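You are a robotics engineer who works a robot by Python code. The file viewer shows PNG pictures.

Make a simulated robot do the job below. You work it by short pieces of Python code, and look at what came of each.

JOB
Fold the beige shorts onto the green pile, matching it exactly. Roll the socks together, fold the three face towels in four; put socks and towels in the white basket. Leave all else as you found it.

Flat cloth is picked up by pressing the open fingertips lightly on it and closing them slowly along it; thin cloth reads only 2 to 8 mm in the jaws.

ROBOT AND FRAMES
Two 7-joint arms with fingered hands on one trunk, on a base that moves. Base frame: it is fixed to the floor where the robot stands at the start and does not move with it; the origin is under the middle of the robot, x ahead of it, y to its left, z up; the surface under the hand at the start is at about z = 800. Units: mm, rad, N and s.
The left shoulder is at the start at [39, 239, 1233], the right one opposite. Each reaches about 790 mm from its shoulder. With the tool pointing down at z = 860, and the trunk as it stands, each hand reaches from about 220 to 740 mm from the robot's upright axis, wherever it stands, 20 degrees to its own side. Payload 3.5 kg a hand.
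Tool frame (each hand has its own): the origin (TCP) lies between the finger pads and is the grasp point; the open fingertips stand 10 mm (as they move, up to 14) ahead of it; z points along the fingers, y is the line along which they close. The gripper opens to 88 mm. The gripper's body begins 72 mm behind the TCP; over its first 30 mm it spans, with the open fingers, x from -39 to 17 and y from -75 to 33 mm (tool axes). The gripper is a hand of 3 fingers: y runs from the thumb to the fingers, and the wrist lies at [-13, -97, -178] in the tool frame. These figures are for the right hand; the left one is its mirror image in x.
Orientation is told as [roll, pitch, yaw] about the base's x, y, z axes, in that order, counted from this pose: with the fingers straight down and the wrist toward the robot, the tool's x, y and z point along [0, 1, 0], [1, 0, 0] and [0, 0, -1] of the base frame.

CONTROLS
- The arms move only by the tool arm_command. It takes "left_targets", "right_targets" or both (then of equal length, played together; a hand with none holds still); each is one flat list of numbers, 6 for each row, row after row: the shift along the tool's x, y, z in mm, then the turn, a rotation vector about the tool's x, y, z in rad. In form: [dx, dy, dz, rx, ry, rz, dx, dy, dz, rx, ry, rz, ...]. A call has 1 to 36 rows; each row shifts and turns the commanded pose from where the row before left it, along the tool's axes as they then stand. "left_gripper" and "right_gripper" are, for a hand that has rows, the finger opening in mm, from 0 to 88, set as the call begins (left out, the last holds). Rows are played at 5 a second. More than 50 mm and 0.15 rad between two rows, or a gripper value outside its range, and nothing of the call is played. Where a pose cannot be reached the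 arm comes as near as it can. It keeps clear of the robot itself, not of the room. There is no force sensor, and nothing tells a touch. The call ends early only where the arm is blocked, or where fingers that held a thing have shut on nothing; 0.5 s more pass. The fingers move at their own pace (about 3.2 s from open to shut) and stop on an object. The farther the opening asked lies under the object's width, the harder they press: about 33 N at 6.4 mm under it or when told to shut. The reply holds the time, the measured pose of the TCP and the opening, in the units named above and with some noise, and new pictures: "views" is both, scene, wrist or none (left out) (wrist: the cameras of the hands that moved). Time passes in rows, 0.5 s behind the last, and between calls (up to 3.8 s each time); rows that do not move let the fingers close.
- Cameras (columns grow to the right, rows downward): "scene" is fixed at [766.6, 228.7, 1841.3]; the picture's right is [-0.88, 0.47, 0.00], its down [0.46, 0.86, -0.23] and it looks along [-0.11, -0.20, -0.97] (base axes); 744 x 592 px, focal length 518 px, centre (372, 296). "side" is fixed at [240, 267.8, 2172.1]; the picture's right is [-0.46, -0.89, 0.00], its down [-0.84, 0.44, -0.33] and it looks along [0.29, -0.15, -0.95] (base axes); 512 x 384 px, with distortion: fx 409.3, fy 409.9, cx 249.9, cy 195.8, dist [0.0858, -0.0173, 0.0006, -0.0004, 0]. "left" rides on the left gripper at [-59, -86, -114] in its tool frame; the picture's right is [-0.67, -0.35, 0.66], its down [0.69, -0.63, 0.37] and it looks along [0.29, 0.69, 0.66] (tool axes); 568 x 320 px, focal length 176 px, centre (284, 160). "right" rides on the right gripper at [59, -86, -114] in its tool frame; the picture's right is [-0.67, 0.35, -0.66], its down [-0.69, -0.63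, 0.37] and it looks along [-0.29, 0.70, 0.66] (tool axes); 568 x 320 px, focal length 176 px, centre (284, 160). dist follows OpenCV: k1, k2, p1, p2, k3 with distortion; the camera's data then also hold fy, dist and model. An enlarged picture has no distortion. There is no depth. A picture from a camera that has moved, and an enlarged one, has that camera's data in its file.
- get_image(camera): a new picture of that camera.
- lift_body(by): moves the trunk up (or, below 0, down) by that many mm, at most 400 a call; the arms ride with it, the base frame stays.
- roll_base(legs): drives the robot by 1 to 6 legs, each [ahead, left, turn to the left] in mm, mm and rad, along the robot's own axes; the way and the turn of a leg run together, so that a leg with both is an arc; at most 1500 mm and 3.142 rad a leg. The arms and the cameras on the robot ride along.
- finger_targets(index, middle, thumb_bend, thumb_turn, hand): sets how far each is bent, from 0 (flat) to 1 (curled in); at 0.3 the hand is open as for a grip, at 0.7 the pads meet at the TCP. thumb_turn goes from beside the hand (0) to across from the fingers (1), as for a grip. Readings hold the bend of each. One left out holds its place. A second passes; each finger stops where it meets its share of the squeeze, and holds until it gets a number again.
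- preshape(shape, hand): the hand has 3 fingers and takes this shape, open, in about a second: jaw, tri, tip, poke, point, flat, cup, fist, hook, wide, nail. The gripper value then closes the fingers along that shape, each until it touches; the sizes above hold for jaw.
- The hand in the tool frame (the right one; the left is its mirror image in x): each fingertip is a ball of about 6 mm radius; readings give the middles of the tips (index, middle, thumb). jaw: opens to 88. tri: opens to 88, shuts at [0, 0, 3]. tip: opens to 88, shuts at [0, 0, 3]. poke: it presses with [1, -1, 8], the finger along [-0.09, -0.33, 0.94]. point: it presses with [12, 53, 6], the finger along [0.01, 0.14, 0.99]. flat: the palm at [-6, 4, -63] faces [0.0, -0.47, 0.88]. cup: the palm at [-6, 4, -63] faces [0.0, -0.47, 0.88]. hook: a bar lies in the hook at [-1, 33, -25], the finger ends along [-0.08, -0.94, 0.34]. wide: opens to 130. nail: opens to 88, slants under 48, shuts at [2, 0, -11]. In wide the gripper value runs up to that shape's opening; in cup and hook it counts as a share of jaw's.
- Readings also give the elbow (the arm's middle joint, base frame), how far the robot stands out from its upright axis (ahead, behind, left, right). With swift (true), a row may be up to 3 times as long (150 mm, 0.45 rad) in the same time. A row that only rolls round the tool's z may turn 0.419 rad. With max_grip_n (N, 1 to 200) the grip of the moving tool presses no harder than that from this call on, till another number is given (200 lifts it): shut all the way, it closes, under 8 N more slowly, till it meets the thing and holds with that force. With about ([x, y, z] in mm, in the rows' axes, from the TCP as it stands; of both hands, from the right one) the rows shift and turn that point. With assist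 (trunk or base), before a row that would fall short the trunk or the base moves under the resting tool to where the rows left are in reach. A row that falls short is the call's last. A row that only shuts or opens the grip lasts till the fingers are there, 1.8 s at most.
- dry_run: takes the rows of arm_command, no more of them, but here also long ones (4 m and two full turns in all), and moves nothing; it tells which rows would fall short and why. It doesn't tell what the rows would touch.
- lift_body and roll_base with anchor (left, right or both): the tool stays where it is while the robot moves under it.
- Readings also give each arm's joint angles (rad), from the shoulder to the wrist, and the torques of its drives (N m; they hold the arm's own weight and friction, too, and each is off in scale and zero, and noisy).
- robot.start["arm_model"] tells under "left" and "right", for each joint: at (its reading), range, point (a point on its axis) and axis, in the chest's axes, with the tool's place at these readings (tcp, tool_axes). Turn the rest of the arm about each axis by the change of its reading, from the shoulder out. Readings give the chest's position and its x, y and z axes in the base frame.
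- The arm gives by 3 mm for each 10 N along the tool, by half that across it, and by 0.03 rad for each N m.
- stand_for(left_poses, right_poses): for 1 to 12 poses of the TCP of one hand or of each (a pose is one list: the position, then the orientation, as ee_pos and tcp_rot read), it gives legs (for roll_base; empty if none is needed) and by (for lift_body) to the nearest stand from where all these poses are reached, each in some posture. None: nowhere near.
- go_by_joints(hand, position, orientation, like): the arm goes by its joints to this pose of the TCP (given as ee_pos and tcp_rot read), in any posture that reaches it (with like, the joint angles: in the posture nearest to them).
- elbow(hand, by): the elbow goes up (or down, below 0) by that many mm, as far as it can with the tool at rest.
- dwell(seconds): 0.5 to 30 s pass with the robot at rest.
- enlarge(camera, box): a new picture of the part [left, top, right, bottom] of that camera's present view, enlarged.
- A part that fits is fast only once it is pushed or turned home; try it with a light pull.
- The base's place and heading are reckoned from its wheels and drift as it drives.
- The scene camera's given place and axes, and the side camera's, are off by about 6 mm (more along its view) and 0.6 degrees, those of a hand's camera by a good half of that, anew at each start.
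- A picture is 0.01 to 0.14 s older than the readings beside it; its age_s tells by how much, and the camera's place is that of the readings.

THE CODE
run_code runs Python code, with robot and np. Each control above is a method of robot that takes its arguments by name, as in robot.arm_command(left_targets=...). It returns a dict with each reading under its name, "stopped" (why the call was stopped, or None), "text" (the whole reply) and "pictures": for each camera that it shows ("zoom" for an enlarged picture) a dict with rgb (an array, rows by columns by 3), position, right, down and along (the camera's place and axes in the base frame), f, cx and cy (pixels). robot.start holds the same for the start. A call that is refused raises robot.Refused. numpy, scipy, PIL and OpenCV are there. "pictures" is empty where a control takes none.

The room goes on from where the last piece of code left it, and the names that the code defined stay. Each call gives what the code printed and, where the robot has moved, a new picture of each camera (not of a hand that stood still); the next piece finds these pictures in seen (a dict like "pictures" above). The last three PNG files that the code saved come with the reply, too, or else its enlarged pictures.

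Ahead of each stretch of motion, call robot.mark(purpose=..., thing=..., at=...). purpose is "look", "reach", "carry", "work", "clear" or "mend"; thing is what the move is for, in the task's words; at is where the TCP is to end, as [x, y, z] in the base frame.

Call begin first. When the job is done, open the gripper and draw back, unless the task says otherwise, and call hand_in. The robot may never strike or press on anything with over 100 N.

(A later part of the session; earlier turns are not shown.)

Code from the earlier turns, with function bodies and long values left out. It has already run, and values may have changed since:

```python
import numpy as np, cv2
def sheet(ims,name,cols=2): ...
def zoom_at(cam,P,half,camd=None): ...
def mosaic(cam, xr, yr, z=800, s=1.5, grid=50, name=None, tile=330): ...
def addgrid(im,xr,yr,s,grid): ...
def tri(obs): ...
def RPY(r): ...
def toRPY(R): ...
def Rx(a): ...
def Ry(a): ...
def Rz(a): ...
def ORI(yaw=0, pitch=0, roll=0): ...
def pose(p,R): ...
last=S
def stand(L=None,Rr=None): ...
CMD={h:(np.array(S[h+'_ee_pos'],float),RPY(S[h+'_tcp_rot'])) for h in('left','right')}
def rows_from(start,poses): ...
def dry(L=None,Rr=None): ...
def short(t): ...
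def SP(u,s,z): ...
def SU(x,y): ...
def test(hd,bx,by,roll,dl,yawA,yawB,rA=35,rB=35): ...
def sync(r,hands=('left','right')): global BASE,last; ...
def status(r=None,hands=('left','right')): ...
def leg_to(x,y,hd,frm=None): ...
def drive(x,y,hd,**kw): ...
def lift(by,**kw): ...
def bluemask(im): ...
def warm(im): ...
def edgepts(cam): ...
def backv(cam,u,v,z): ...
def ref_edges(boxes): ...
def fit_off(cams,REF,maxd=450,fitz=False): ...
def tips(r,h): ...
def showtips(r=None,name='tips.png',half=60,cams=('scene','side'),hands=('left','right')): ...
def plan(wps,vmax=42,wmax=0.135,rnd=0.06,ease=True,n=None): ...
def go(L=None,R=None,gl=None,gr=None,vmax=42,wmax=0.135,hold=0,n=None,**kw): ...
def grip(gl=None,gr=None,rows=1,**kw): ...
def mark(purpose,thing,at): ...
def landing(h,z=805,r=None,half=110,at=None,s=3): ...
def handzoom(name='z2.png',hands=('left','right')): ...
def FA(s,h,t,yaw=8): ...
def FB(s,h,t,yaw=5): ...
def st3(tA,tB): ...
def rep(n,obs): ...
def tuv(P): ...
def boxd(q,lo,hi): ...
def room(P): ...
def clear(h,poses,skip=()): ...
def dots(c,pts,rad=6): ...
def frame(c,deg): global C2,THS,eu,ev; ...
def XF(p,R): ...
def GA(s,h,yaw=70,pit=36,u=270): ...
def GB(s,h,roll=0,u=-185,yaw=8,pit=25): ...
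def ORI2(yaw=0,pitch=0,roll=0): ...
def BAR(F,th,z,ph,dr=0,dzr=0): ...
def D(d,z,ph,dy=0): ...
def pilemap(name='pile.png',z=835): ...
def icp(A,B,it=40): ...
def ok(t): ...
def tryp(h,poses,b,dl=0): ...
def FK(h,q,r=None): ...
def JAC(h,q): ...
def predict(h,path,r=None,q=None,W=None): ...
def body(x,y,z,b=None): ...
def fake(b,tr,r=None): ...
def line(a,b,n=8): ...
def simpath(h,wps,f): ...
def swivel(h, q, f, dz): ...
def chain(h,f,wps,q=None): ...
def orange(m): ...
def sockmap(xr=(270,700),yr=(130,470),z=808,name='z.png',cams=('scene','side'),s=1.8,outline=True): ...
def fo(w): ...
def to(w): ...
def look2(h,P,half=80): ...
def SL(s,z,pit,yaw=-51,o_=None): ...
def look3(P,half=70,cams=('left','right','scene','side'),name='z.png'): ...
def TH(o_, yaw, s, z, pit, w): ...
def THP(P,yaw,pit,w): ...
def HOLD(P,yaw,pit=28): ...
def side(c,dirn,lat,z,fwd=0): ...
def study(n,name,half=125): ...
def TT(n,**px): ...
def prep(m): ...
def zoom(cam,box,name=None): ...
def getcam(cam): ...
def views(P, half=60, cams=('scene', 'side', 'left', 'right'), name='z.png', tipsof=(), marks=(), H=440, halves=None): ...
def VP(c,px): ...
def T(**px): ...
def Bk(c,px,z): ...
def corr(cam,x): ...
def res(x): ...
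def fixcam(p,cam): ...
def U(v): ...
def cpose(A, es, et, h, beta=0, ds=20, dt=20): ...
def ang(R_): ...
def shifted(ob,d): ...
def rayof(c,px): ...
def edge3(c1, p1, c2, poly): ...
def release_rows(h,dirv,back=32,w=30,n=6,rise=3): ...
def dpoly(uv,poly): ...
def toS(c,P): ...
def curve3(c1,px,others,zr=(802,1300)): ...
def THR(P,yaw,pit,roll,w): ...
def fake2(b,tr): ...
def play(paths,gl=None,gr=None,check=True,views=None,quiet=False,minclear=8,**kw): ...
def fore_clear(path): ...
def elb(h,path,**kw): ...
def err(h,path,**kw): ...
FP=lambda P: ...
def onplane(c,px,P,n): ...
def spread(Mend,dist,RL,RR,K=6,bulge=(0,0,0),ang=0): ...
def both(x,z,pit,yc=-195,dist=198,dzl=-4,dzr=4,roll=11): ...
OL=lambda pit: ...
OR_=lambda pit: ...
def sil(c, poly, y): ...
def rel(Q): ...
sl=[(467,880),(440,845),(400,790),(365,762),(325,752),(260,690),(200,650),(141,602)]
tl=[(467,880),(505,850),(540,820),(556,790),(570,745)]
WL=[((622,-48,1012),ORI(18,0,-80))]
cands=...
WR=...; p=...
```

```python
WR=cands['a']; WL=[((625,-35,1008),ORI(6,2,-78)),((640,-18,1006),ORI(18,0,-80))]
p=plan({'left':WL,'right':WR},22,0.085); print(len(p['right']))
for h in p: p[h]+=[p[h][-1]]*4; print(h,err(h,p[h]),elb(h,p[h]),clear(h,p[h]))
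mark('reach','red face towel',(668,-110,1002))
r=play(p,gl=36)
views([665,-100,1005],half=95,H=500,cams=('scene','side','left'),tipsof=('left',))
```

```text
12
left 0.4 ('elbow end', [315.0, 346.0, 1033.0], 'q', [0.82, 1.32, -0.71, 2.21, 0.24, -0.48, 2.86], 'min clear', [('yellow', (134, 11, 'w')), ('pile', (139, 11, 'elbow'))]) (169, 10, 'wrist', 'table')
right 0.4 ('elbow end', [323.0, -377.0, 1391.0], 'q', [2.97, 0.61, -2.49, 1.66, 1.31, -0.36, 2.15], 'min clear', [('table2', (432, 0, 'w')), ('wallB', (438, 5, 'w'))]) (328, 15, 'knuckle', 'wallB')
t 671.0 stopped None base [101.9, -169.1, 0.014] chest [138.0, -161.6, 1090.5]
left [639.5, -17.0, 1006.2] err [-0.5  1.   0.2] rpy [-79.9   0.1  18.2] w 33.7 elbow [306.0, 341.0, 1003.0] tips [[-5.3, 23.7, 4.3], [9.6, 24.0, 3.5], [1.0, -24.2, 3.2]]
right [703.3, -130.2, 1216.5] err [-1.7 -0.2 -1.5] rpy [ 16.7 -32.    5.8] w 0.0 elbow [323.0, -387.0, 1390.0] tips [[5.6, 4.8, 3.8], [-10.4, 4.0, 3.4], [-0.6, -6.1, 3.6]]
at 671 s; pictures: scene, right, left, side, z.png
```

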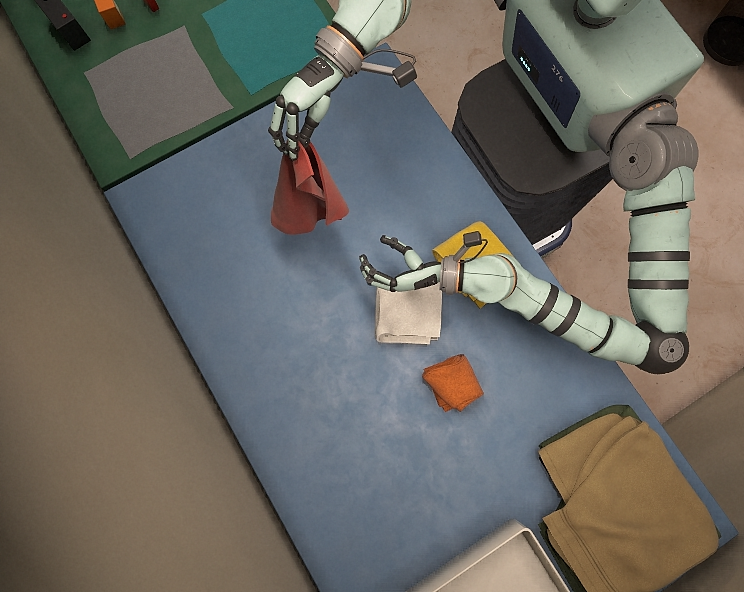

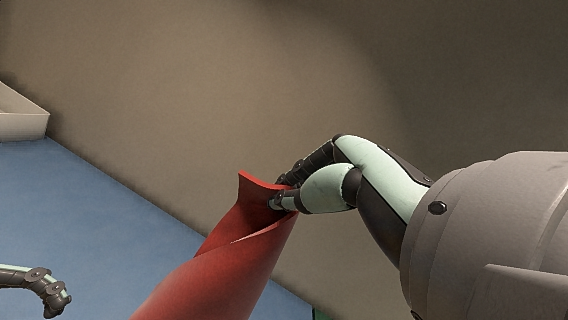

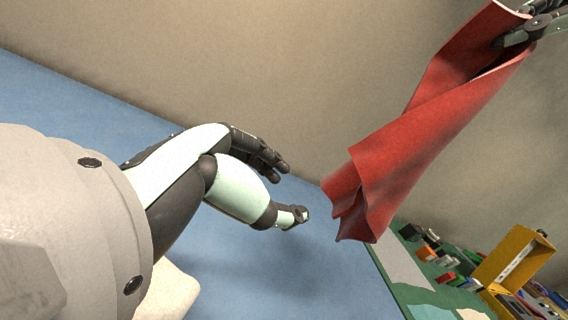

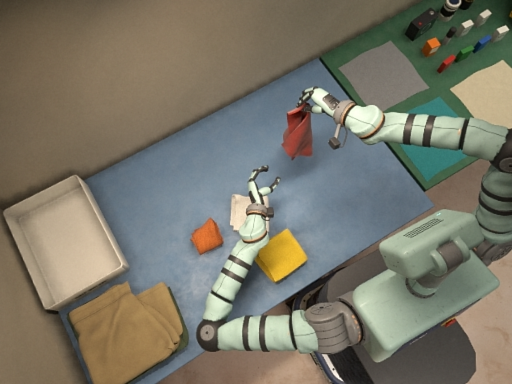

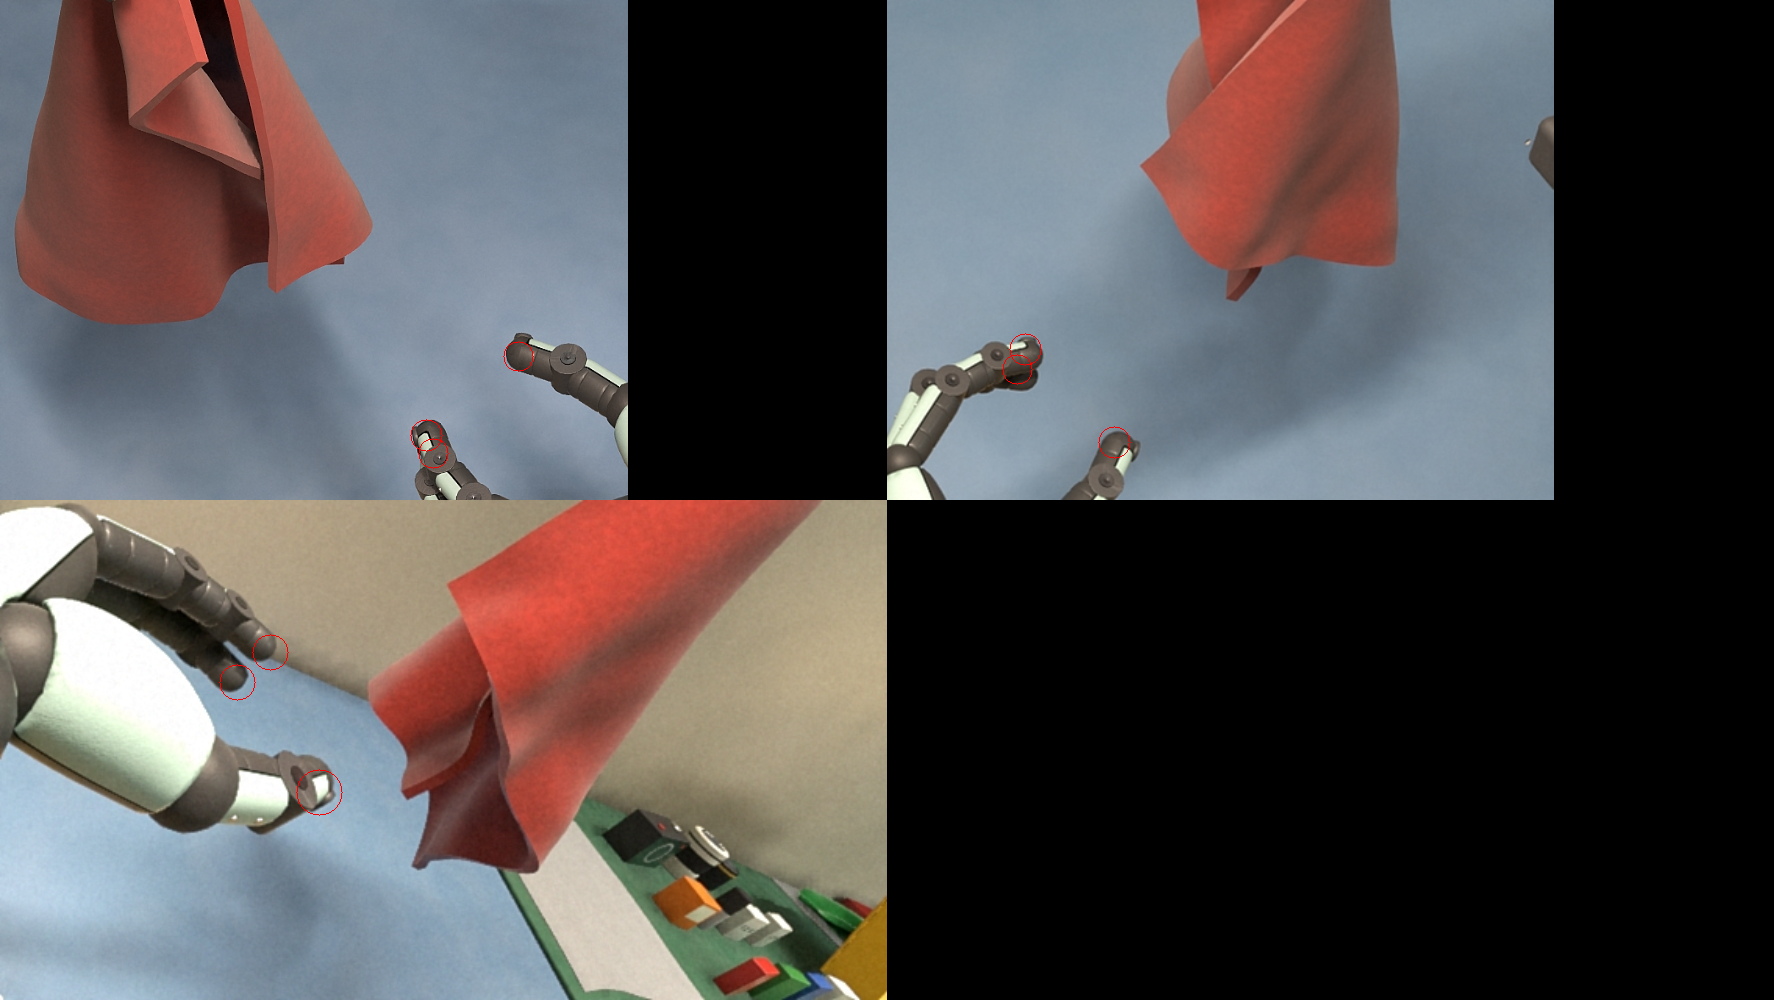

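```python
print('c3',T(scene=(344,263),side=(1231,299),left=(406,794)))
print('c2',T(scene=(276,291),side=(1141,165),left=(448,584)))
tl=[(406,794),(435,778),(465,755),(478,720),(490,692)]
for p in [(1245,288),(1258,272)]: print(' top edge',edge3('side',p,'left',tl))
sl=[(404,790),(407,760),(395,735),(372,705),(369,685)]
for p in [(330,262),(260,264),(232,275),(218,305)]: print(' side edge',edge3('scene',p,'left',sl))
fl=[(448,584),(470,630),(490,675),(500,730),(508,790),(535,865)]
for p in [(1165,200),(1185,235),(1210,262),(1235,269),(1300,255),(1390,263)]: print(' flap low edge',edge3('side',p,'left',fl))
print(tips(last,'left').round(1))
```

```text
c3 (array([656.7, -98.7, 984. ]), [1.4, 2.7, 4.0])
c2 (array([ 693.2,  -74.1, 1054.2]), [2.0, 2.3, 3.9])
 top edge (array([ 656.3, -102.2,  994.4]), 4.0)
 top edge (array([ 661.7, -110.3,  991.2]), 5.0)
 side edge (array([ 661.8, -100.3,  982.9]), 3.0)
 side edge (array([ 683.2, -120.8,  967.2]), 0.6)
 side edge (array([ 695.5, -119.2,  975.4]), 0.1)
 side edge (array([ 706.5, -108.6,  980.3]), 0.1)
 flap low edge (array([ 679.5,  -79.9, 1046.4]), 0.1)
 flap low edge (array([ 664.9,  -80.3, 1043.5]), 0.0)
 flap low edge (array([ 653.5,  -85.2, 1036.9]), 0.0)
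 flap low edge (array([ 649.7,  -94.6, 1028.5]), 0.0)
 flap low edge (array([ 651.4, -126.2, 1006.1]), 0.1)
 flap low edge (array([ 642.9, -160.9,  985.3]), 3.7)
[[ 663.6  -14.5 1010.6]
 [ 662.8  -11.2  996.1]
 [ 617.4  -27.4 1004.7]]
at 671 s; pictures: none, as the robot has not moved
```

```python
Rg=ORI(28,0,-86)
Pg=np.array([670,-110,996.])-3*Rg[:,2]+2*Rg[:,1]
p=plan({'left':[(Pg-45*Rg[:,2]+[0,0,-2],Rg),(Pg,Rg)]},[22,13],0.1); print(len(p['left']),err('left',p['left']),elb('left',p['left']))
mark('reach','red face towel',Pg)
r=play(p,gl=34)
print(tips(last,'left').round(1))
views([668,-108,1000],half=55,H=500,cams=('scene','side','left'),tipsof=('left',))
```

```text
8 0.3 ('elbow end', [361.0, 235.0, 895.0], 'q', [0.77, 0.7, -0.6, 2.13, 0.2, -0.94, 2.69], 'min clear', [('table', (37, 7, 'elbow')), ('yellow', (44, 7, 'fore0'))])
t 673.5 stopped None base [101.8, -169.1, 0.014] chest [138.1, -162.2, 1090.6]
left [670.0, -106.2, 995.6] err [-0.4  0.2 -0.6] rpy [-85.9   0.   28.3] w 32.3 elbow [349.0, 217.0, 875.0] tips [[-4.5, 22.6, 3.6], [8.7, 23.2, 3.5], [0.3, -23.7, 3.0]]
[[ 691.8  -98.9  999.8]
 [ 691.8  -97.7  986.7]
 [ 650.5 -120.1  995.1]]
at 674 s; pictures: scene, left, side, z.png
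```

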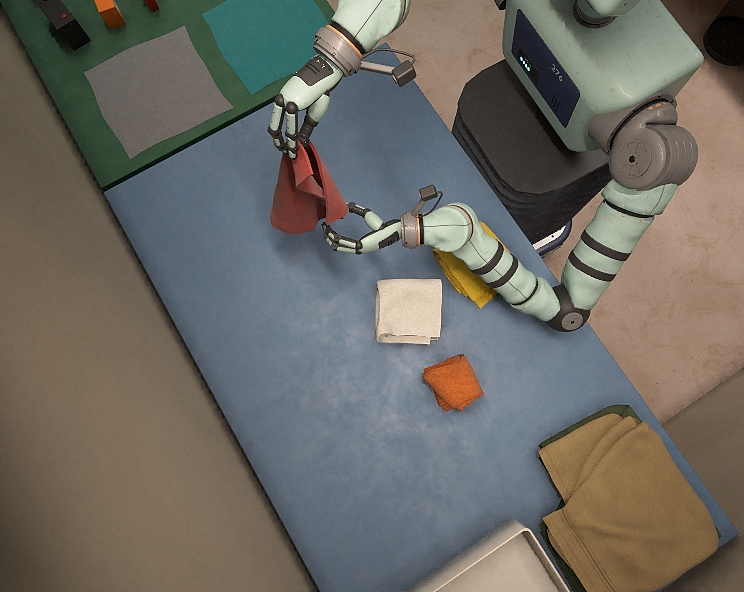

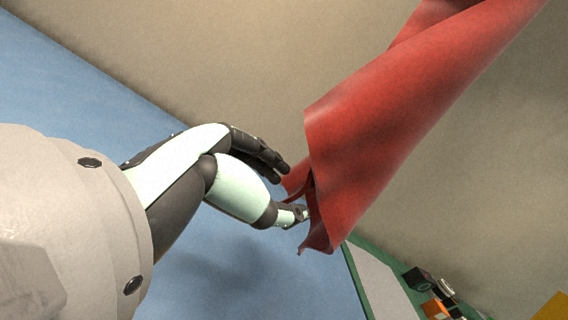

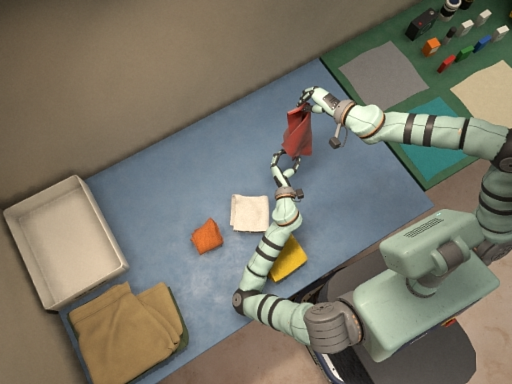

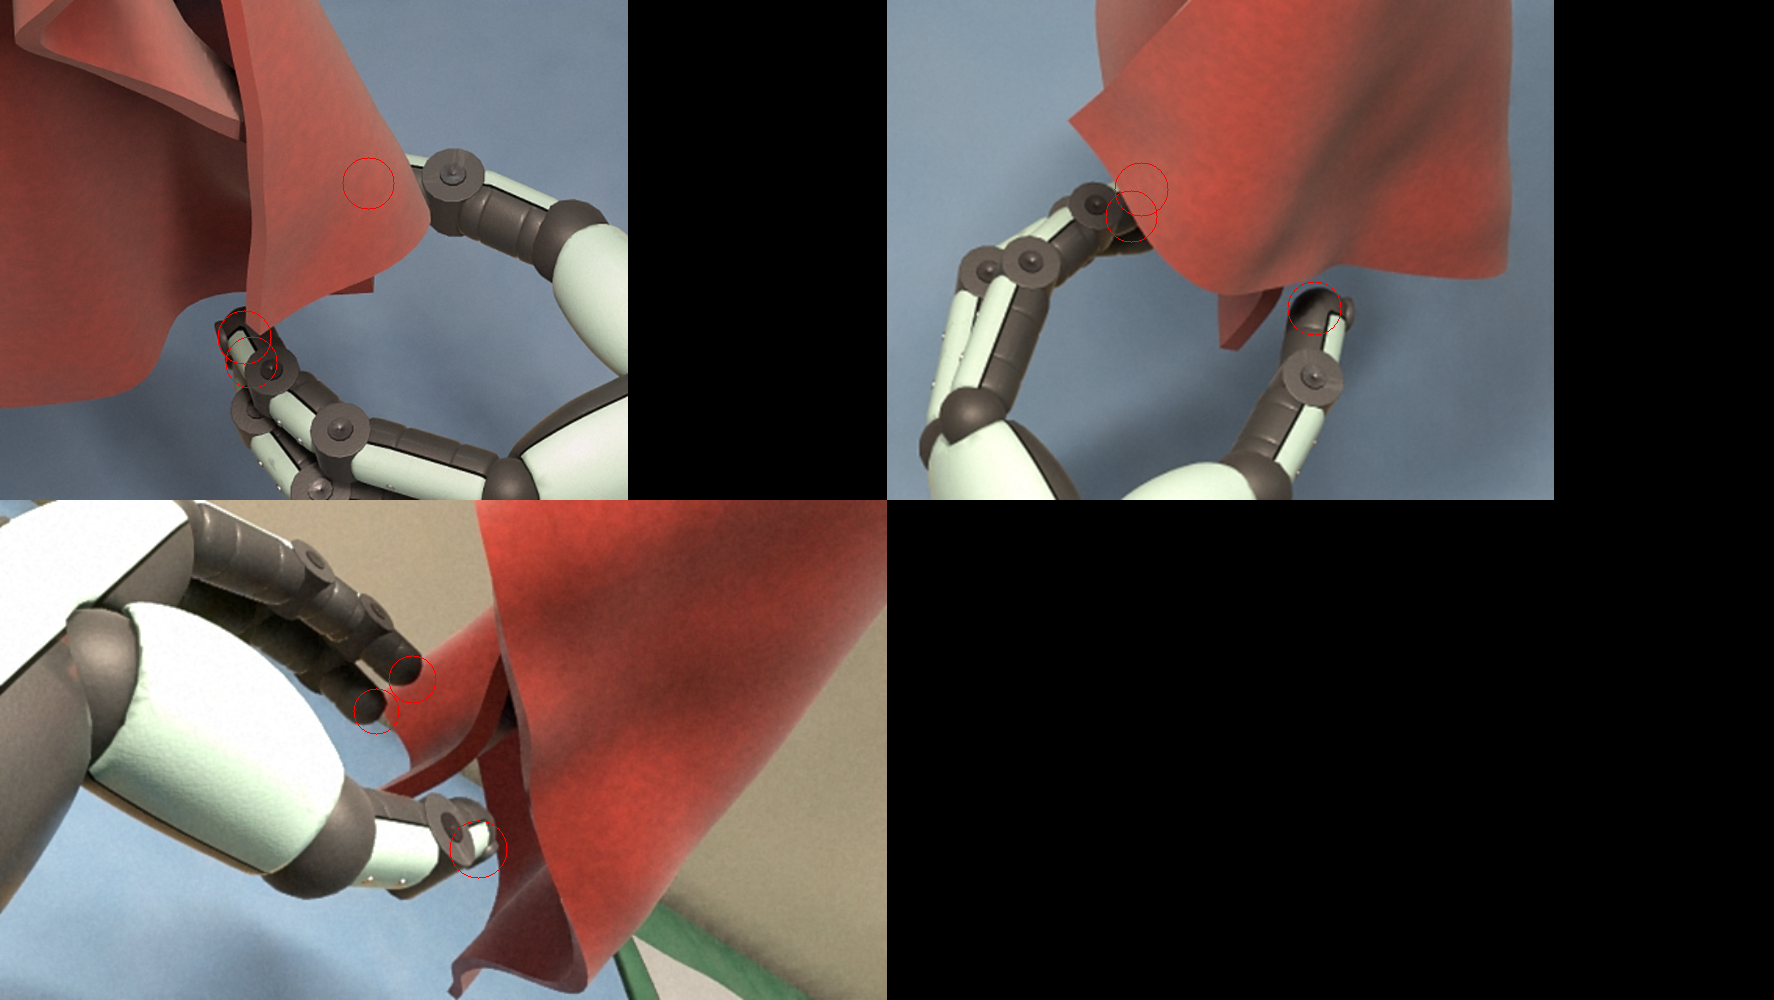

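```python
Pm=np.array(last['left_ee_pos']); R_=CMD['left'][1]
rel=lambda Q:(R_.T@(np.array(Q)-Pm)).round(1)
Q=T(scene=(373,291),side=(1229,348)); print('c3',Q,rel(Q[0]))
tl=[(380,793),(420,783),(455,758),(480,730),(500,680),(505,650)]
for p in [(1245,330),(1260,310),(1272,292)]:
    Q=edge3('side',p,'left',tl); print(' top',Q,rel(Q[0]))
for p in [(335,293),(235,293),(190,302)]:
    Q=edge3('scene',p,'left',[(380,790),(400,772),(411,760),(405,735),(388,715),(385,690)]); print(' side',Q,rel(Q[0]))
```

```text
c3 (array([ 658.5, -105.3,  973.3]), [0.0, 0.0]) [22.7 -9.7 -4.6]
 top (array([ 649.8, -100.9, 1004.7]), 0.0) [ -8.1 -15.3 -14.8]
 top (array([ 648.5, -101.6, 1016.9]), 0.8) [-20.3 -16.8 -15.6]
 top (array([ 652.5, -105.3, 1014.2]), 2.4) [-17.9 -15.  -10.3]
 side (array([ 668. , -103.4,  987.5]), 0.0) [ 8.3 -0.5 -2.8]
 side (array([ 687.6, -113.8,  983.2]), 1.8) [11.3 12.  15.8]
 side (array([ 697.1, -118.2,  978.1]), 2.2) [15.8 18.3 24.5]
at 674 s; pictures: none, as the robot has not moved
```

```python
P0,R_=CMD['left']
pa=[(P0+R_@np.array([-3,-1,3])*min(1,i/2),R_) for i in range(1,8)]
r=play({'left':pa},gl=0,max_grip_n=15,minclear=5)
views([668,-108,1000],half=55,H=500,cams=('scene','side','left'),tipsof=('left',))
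try:
    r=robot.elbow(hand='left',by=150); sync(r,['left']); status(r,['left']); print(r['left_joint angles'],r['text'][:200])
except Exception as e: print(e)
```

```text
t 676.4 stopped None base [101.9, -169.1, 0.014] chest [138.1, -162.2, 1090.6]
left [670.2, -109.1, 999.1] err [-0.8  0.6  0.1] rpy [-85.9   0.   28.3] w 0.0 elbow [352.0, 215.0, 875.0] tips [[-7.1, 1.7, 3.7], [8.8, 2.0, 3.5], [-0.5, -8.7, 3.3]]
t 678.2 stopped None base [101.8, -169.1, 0.014] chest [137.8, -162.1, 1091.2]
left [670.7, -109.0, 999.3] err [0. 0. 0.] rpy [-86.    0.   28.4] w 0.0 elbow [382.0, 259.0, 947.0] tips [[-6.1, 0.6, 2.7], [7.0, 2.1, 4.2], [-0.5, -8.7, 3.3]]
[0.92, 0.862, -0.799, 2.147, 0.122, -1.002, 3.002] time_s: 678.2
left_ee_pos: [670.7, -109.0, 999.3]
left_tcp_rot: [-1.501, 0.0, 0.496]
left_grip_width: 0.0
left_shape: jaw
left_bend: [0.7, 0.71, 0.7, 1.0]
left_fingertips: [[-6.1, 0.6, 2.7], [7.0, 2.1
at 678 s; pictures: scene, left, side, z.png
```

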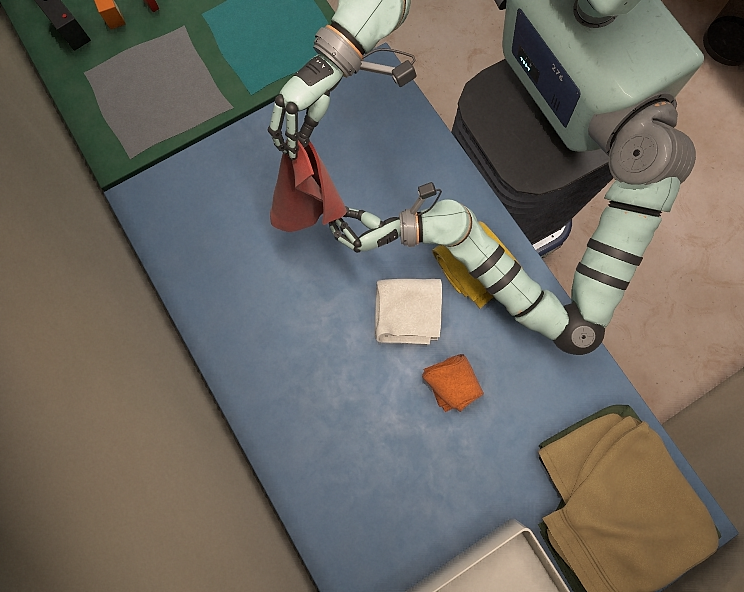

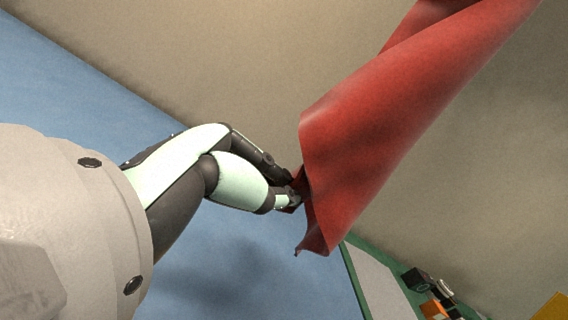

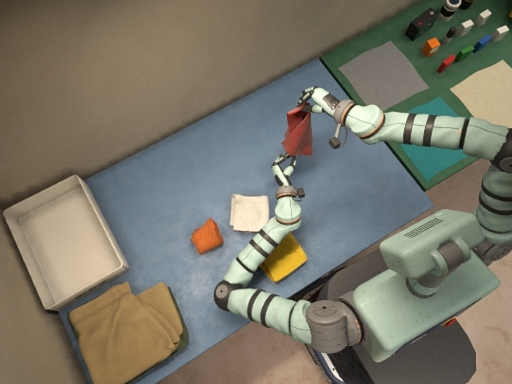

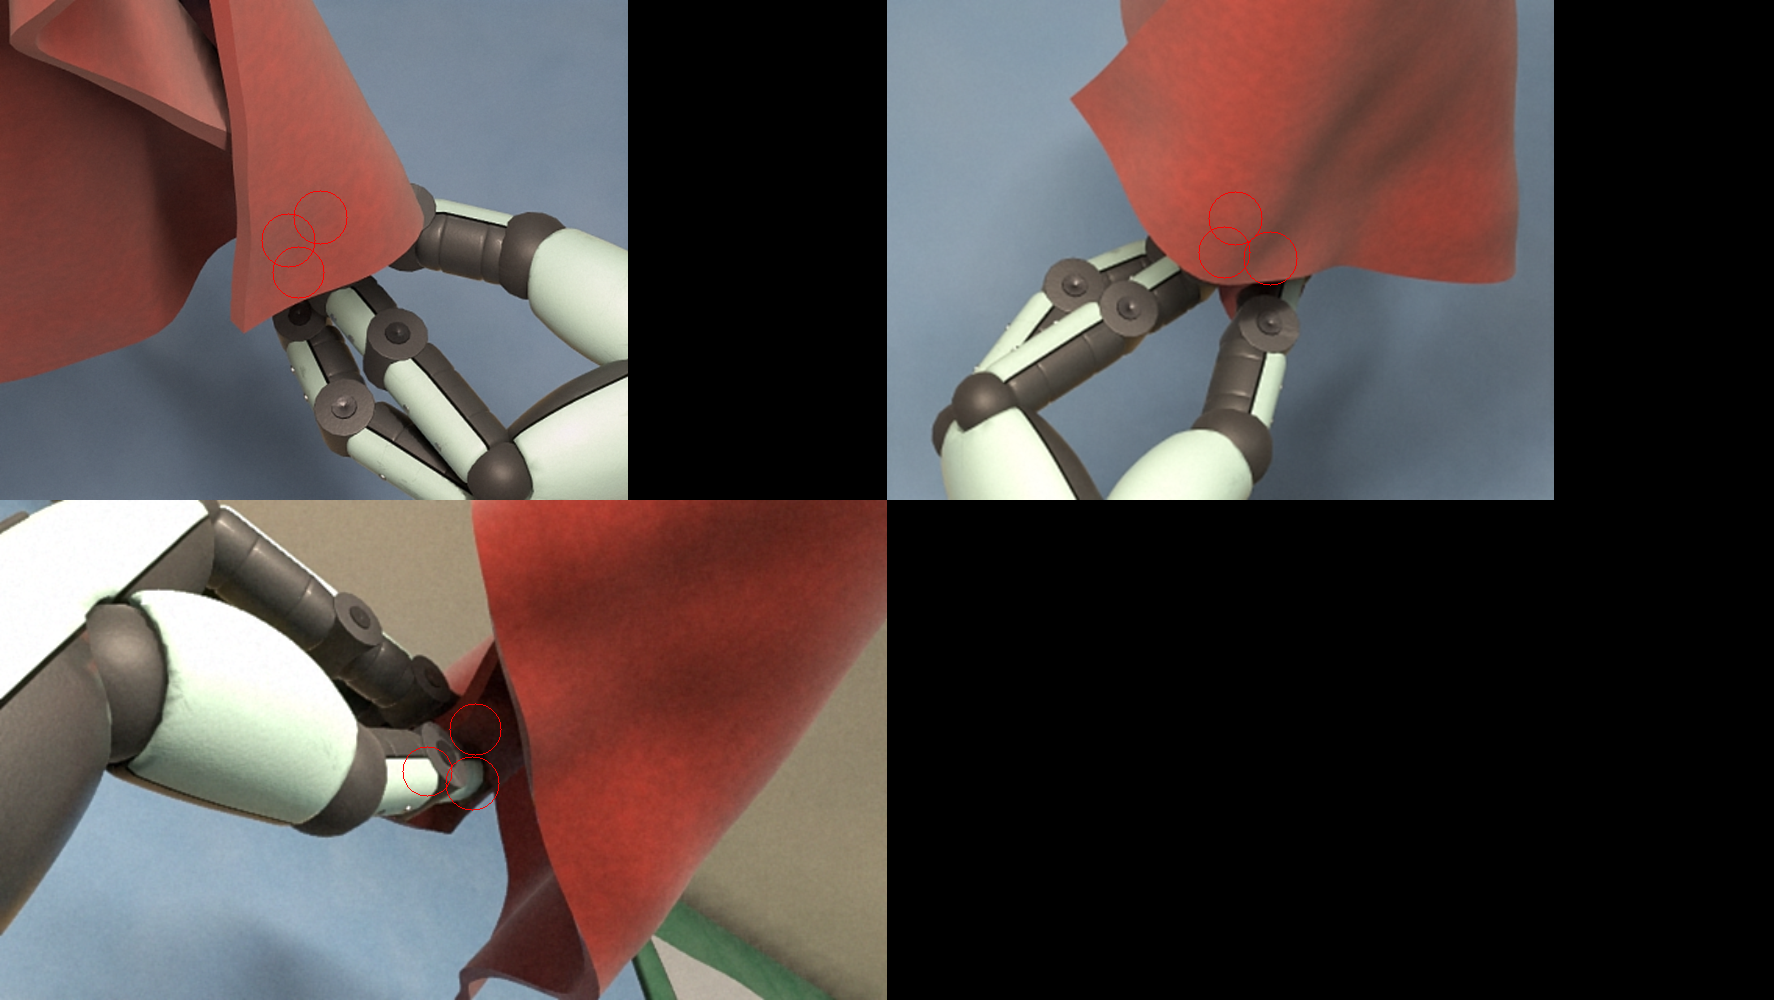

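```python
def mk(steps):
    W={'left':[],'right':[]}
    for M,ang,dist,ol,orr in steps:
        a=np.radians(ang); d=np.array([-0.12*np.cos(a),np.sin(a),-np.cos(a)]); d=U(d)*dist
        W['left'].append((np.array(M,float)+d/2,ORI(*ol))); W['right'].append((np.array(M,float)-d/2,ORI(*orr)))
    return W
steps=[((680,-125,1112),18,219,(10,4,-72),(42,38,18)),((655,-150,1105),42,219,(0,10,-52),(68,46,28)),((620,-180,1090),68,220,(-3,18,-30),(85,56,42)),((590,-205,1075),95,221,(0,25,-11),(90,62,52))]
W=mk(steps)
print([ (a[0].round().tolist(),b[0].round().tolist()) for a,b in zip(W['left'],W['right'])])
p=plan(W,30,0.12); print(len(p['left']))
for h in p:
    print(h,err(h,p[h]),elb(h,p[h]),clear(h,p[h])); print(np.array([q for q,_ in predict(h,p[h])])[::3].round(2))
print(dry(L=p['left'],Rr=p['right'])[:300])
```

```text
[([668.0, -91.0, 1009.0], [692.0, -159.0, 1215.0]), ([645.0, -77.0, 1024.0], [665.0, -223.0, 1186.0]), ([615.0, -78.0, 1049.0], [625.0, -282.0, 1131.0]), ([591.0, -95.0, 1085.0], [589.0, -315.0, 1065.0])]
16
left 0.3 ('elbow end', [309.0, 120.0, 1390.0], 'q', [2.97, 0.82, -2.4, 2.32, 1.16, -0.95, 2.72], 'min clear', [('yellow', (92, 0, 'fore0')), ('table', (95, 0, 'elbow'))]) (146, 0, 'wrist', 'table')
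[[ 0.94  0.88 -0.82  2.14  0.13 -0.98  3.  ]
 [ 1.28  1.18 -1.13  2.12  0.26 -0.7   3.  ]
 [ 1.86  1.31 -1.72  2.15  0.33 -0.54  3.  ]
 [ 2.48  1.2  -2.29  2.22  0.45 -0.57  3.  ]
 [ 2.91  0.89 -2.55  2.31  0.72 -0.7   2.99]
 [ 2.97  0.82 -2.4   2.32  1.16 -0.95  2.72]]
right 0.3 ('elbow end', [345.0, -659.0, 1053.0], 'q', [0.94, 1.34, -0.69, 1.76, -0.26, 0.97, 2.16], 'min clear', [('table2', (178, 15, 'w')), ('table', (200, 15, 'w'))]) (178, 15, 'wrist', 'table2')
[[ 2.96  0.64 -2.48  1.68  1.24 -0.34  2.17]
 [ 2.8   0.92 -2.36  1.73 -0.01 -0.08  2.93]
 [ 2.06  1.26 -1.49  1.71 -0.64  0.33  2.86]
 [ 1.46  1.26 -0.89  1.66 -0.54  0.74  2.46]
 [ 1.13  1.3  -0.74  1.7  -0.35  0.94  2.24]
 [ 0.94  1.34 -0.69  1.76 -0.26  0.97  2.16]]
every row is in reach
left fingertips at the last pose, as now bent (base frame): [[593.0, -102.0, 1083.0], [595.0, -88.0, 1080.0], [584.0, -97.0, 1078.0]]
right fingertips at the last pose, as now bent (base frame): [[585.0, -309.0, 1071.0], [594.0, -309.0, 1058.0], [581.0, -314.0, 1060.0]]
at 678 s; pictures: scene, side
```

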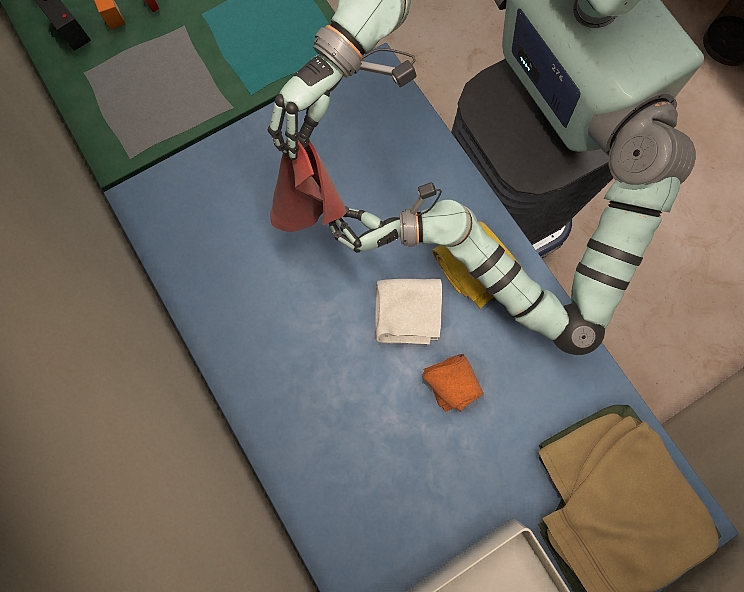

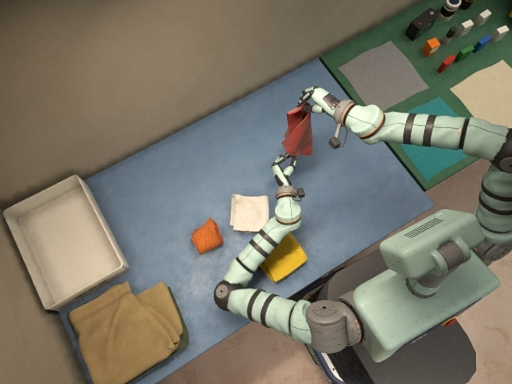

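```python
steps=[((680,-125,1112),16,219,(-6,0,-78),(40,38,18)),((658,-148,1105),40,219,(-22,2,-56),(68,46,28)),((628,-175,1090),67,220,(-16,12,-30),(85,56,42)),((600,-198,1075),95,221,(-4,22,-11),(90,62,52))]
W=mk(steps); p=plan(W,30,0.12); print(len(p['left']))
for h in p:
    print(h,err(h,p[h]),elb(h,p[h]),clear(h,p[h]))
print(np.array([q for q,_ in predict('left',p['left'])])[::3].round(2))
for h in p: p[h]+=[p[h][-1]]*3
mark('work','red face towel',W['left'][-1][0])
r=play(p)
views([600,-200,960],half=190,H=500)
```

```text
20
left 0.3 ('elbow end', [308.0, 136.0, 1387.0], 'q', [2.97, 0.87, -2.46, 2.27, 1.08, -0.77, 2.56], 'min clear', [('yellow', (91, 0, 'fore0')), ('table', (95, 0, 'elbow'))]) (145, 0, 'wrist', 'table')
right 0.4 ('elbow end', [357.0, -655.0, 1071.0], 'q', [1.07, 1.36, -0.87, 1.73, -0.15, 0.97, 2.06], 'min clear', [('table2', (178, 19, 'w')), ('table', (200, 19, 'w'))]) (178, 19, 'wrist', 'table2')
[[ 0.93  0.88 -0.81  2.13  0.12 -0.95  3.  ]
 [ 1.17  1.14 -1.05  2.02  0.06 -0.39  3.  ]
 [ 1.45  1.23 -1.32  1.83 -0.16  0.16  3.  ]
 [ 1.83  1.27 -1.67  1.79 -0.33  0.39  3.  ]
 [ 2.43  1.22 -2.28  1.98 -0.13  0.1   3.  ]
 [ 2.82  1.03 -2.57  2.17  0.53 -0.29  2.68]
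 [ 2.97  0.88 -2.48  2.27  1.04 -0.73  2.57]]
t 683.9 stopped None base [101.8, -169.1, 0.014] chest [138.0, -163.7, 1090.8]
left [601.0, -88.1, 1085.0] err [-0.2 -0.2  0.4] rpy [-11.9 -21.1   0.2] w 0.0 elbow [304.0, 142.0, 1386.0] tips [[-6.1, 0.6, 2.7], [7.4, 0.8, 5.3], [-2.3, -7.6, 3.1]]
right [597.4, -308.3, 1064.4] err [-1.4 -0.2 -1. ] rpy [ 70.  -33.   33.7] w 0.0 elbow [374.0, -626.0, 1192.0] tips [[6.2, 4.6, 3.8], [-9.6, 2.7, 3.7], [-0.6, -6.1, 3.6]]
at 684 s; pictures: scene, right, left, side, z.png
```

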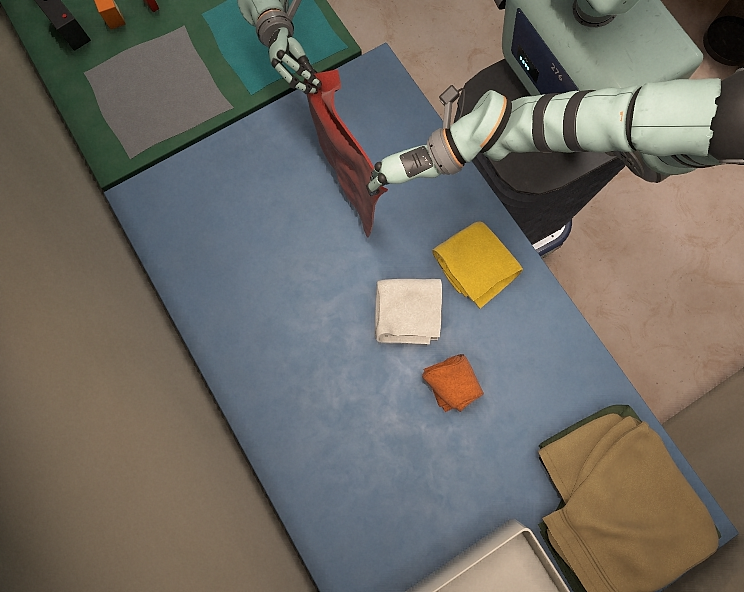

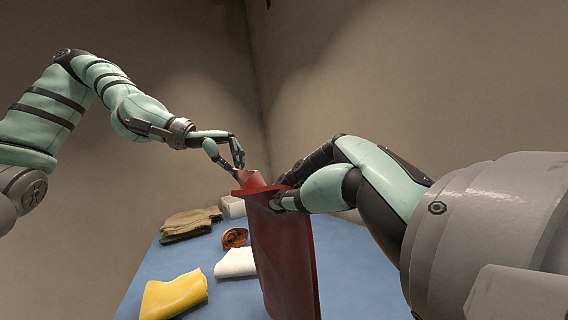

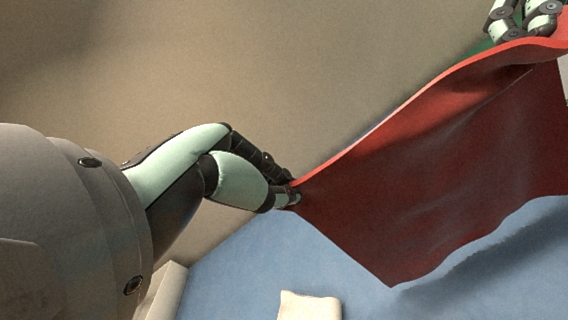

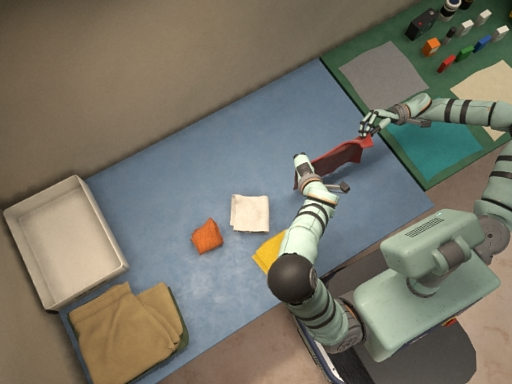

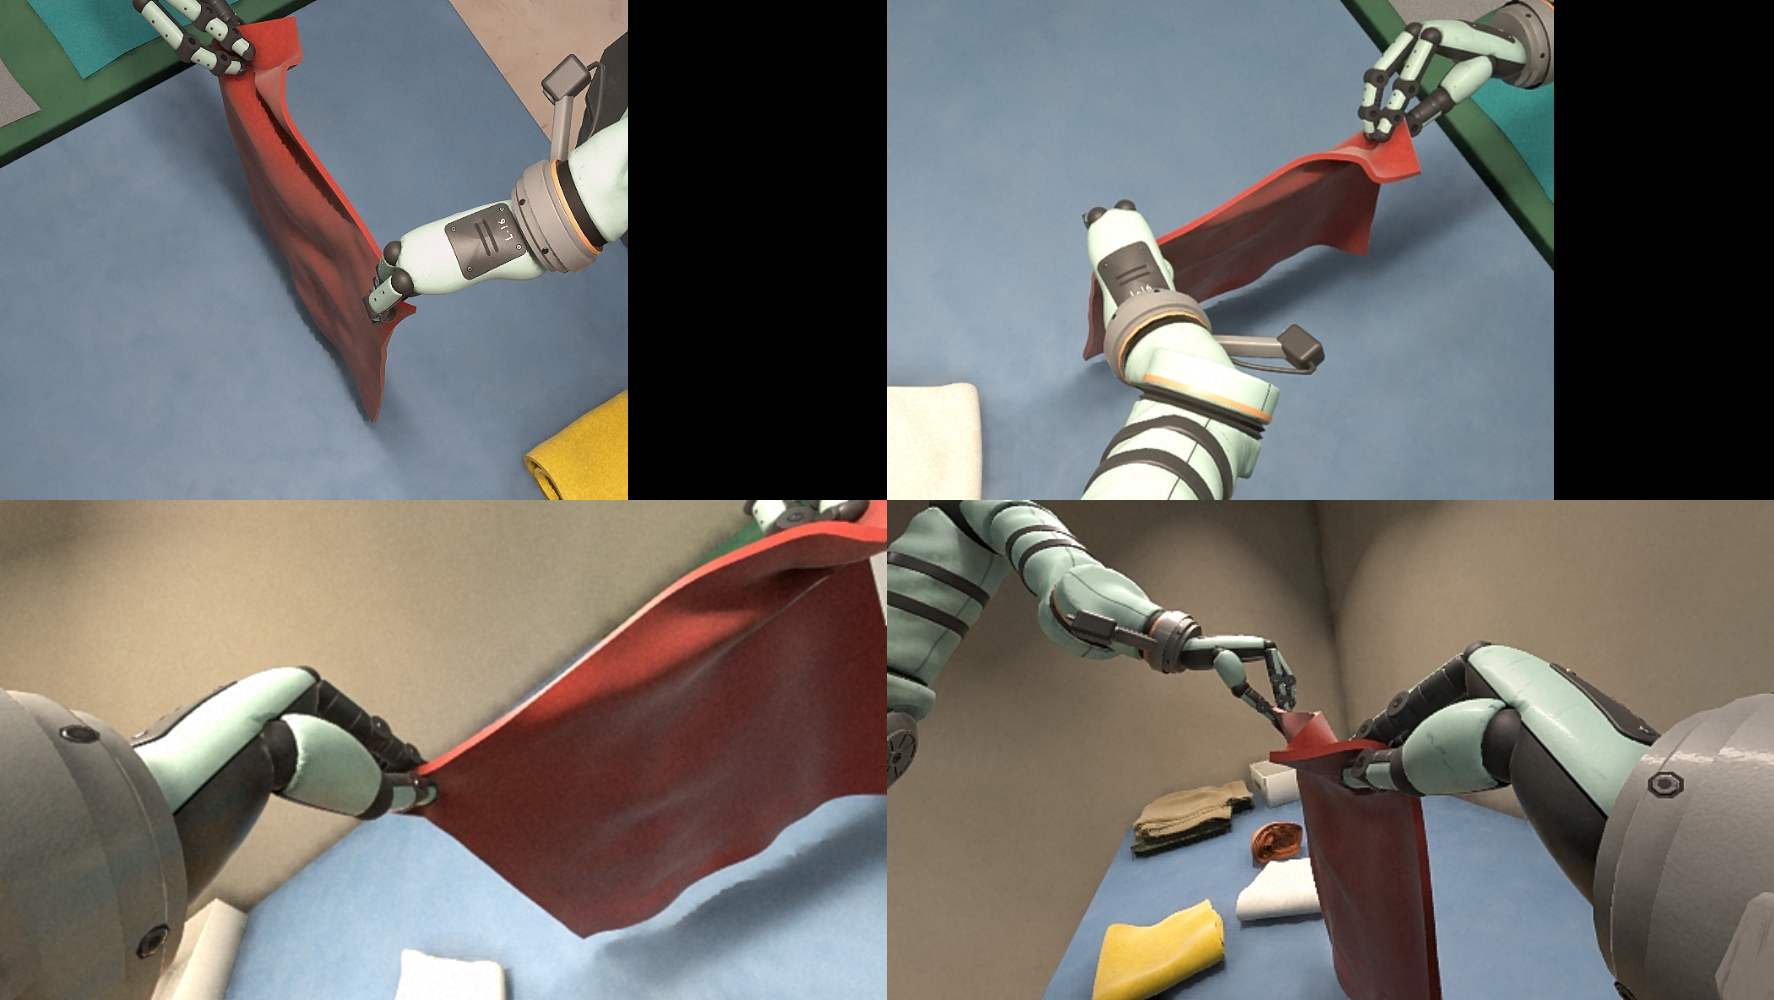

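```python
print('BL',T(scene=(375,420),side=(1085,358),left=(585,938)))
print('BR',curve3('side',(1367,255),{'left':[(780,830),(830,797),(886,795)]}),Bk('side',(1367,255),840))
print('TR',T(scene=(295,17),side=(1419,174),right=(1272,757)))
print('TL',curve3('scene',(415,311),{'left':[(362,818),(400,812),(425,815)]},zr=(1040,1130)))
for px in [(1320,246),(1270,268),(1220,294)]:
    print(curve3('side',px,{'left':[(585,938),(640,921),(690,888),(745,862),(790,825),(830,797),(886,795)]}))
views([600,-85,860],half=60,H=500,cams=('scene','side','left'),name='a.png')
views([600,-310,860],half=70,H=500,cams=('scene','side','left','right'),name='b.png')
```

```text
BL (array([606.8, -95.4, 850.9]), [2.2, 3.6, 5.7])
BR (array([ 576.9, -347.6,  842.3]), array([82.])) [ 577.5 -348.6  840. ]
TR (array([ 555.2, -307.1, 1075.7]), [2.3, 1.4, 2.9])
TL (array([ 588.1,  -70.6, 1089.3]), array([0.]))
(array([ 587.7, -294.2,  895.5]), array([0.]))
(array([ 587.8, -245.8,  903.2]), array([0.]))
(array([ 592.7, -207.1,  882.1]), array([0.]))
right not in view
at 685 s; pictures: a.png, b.png
```

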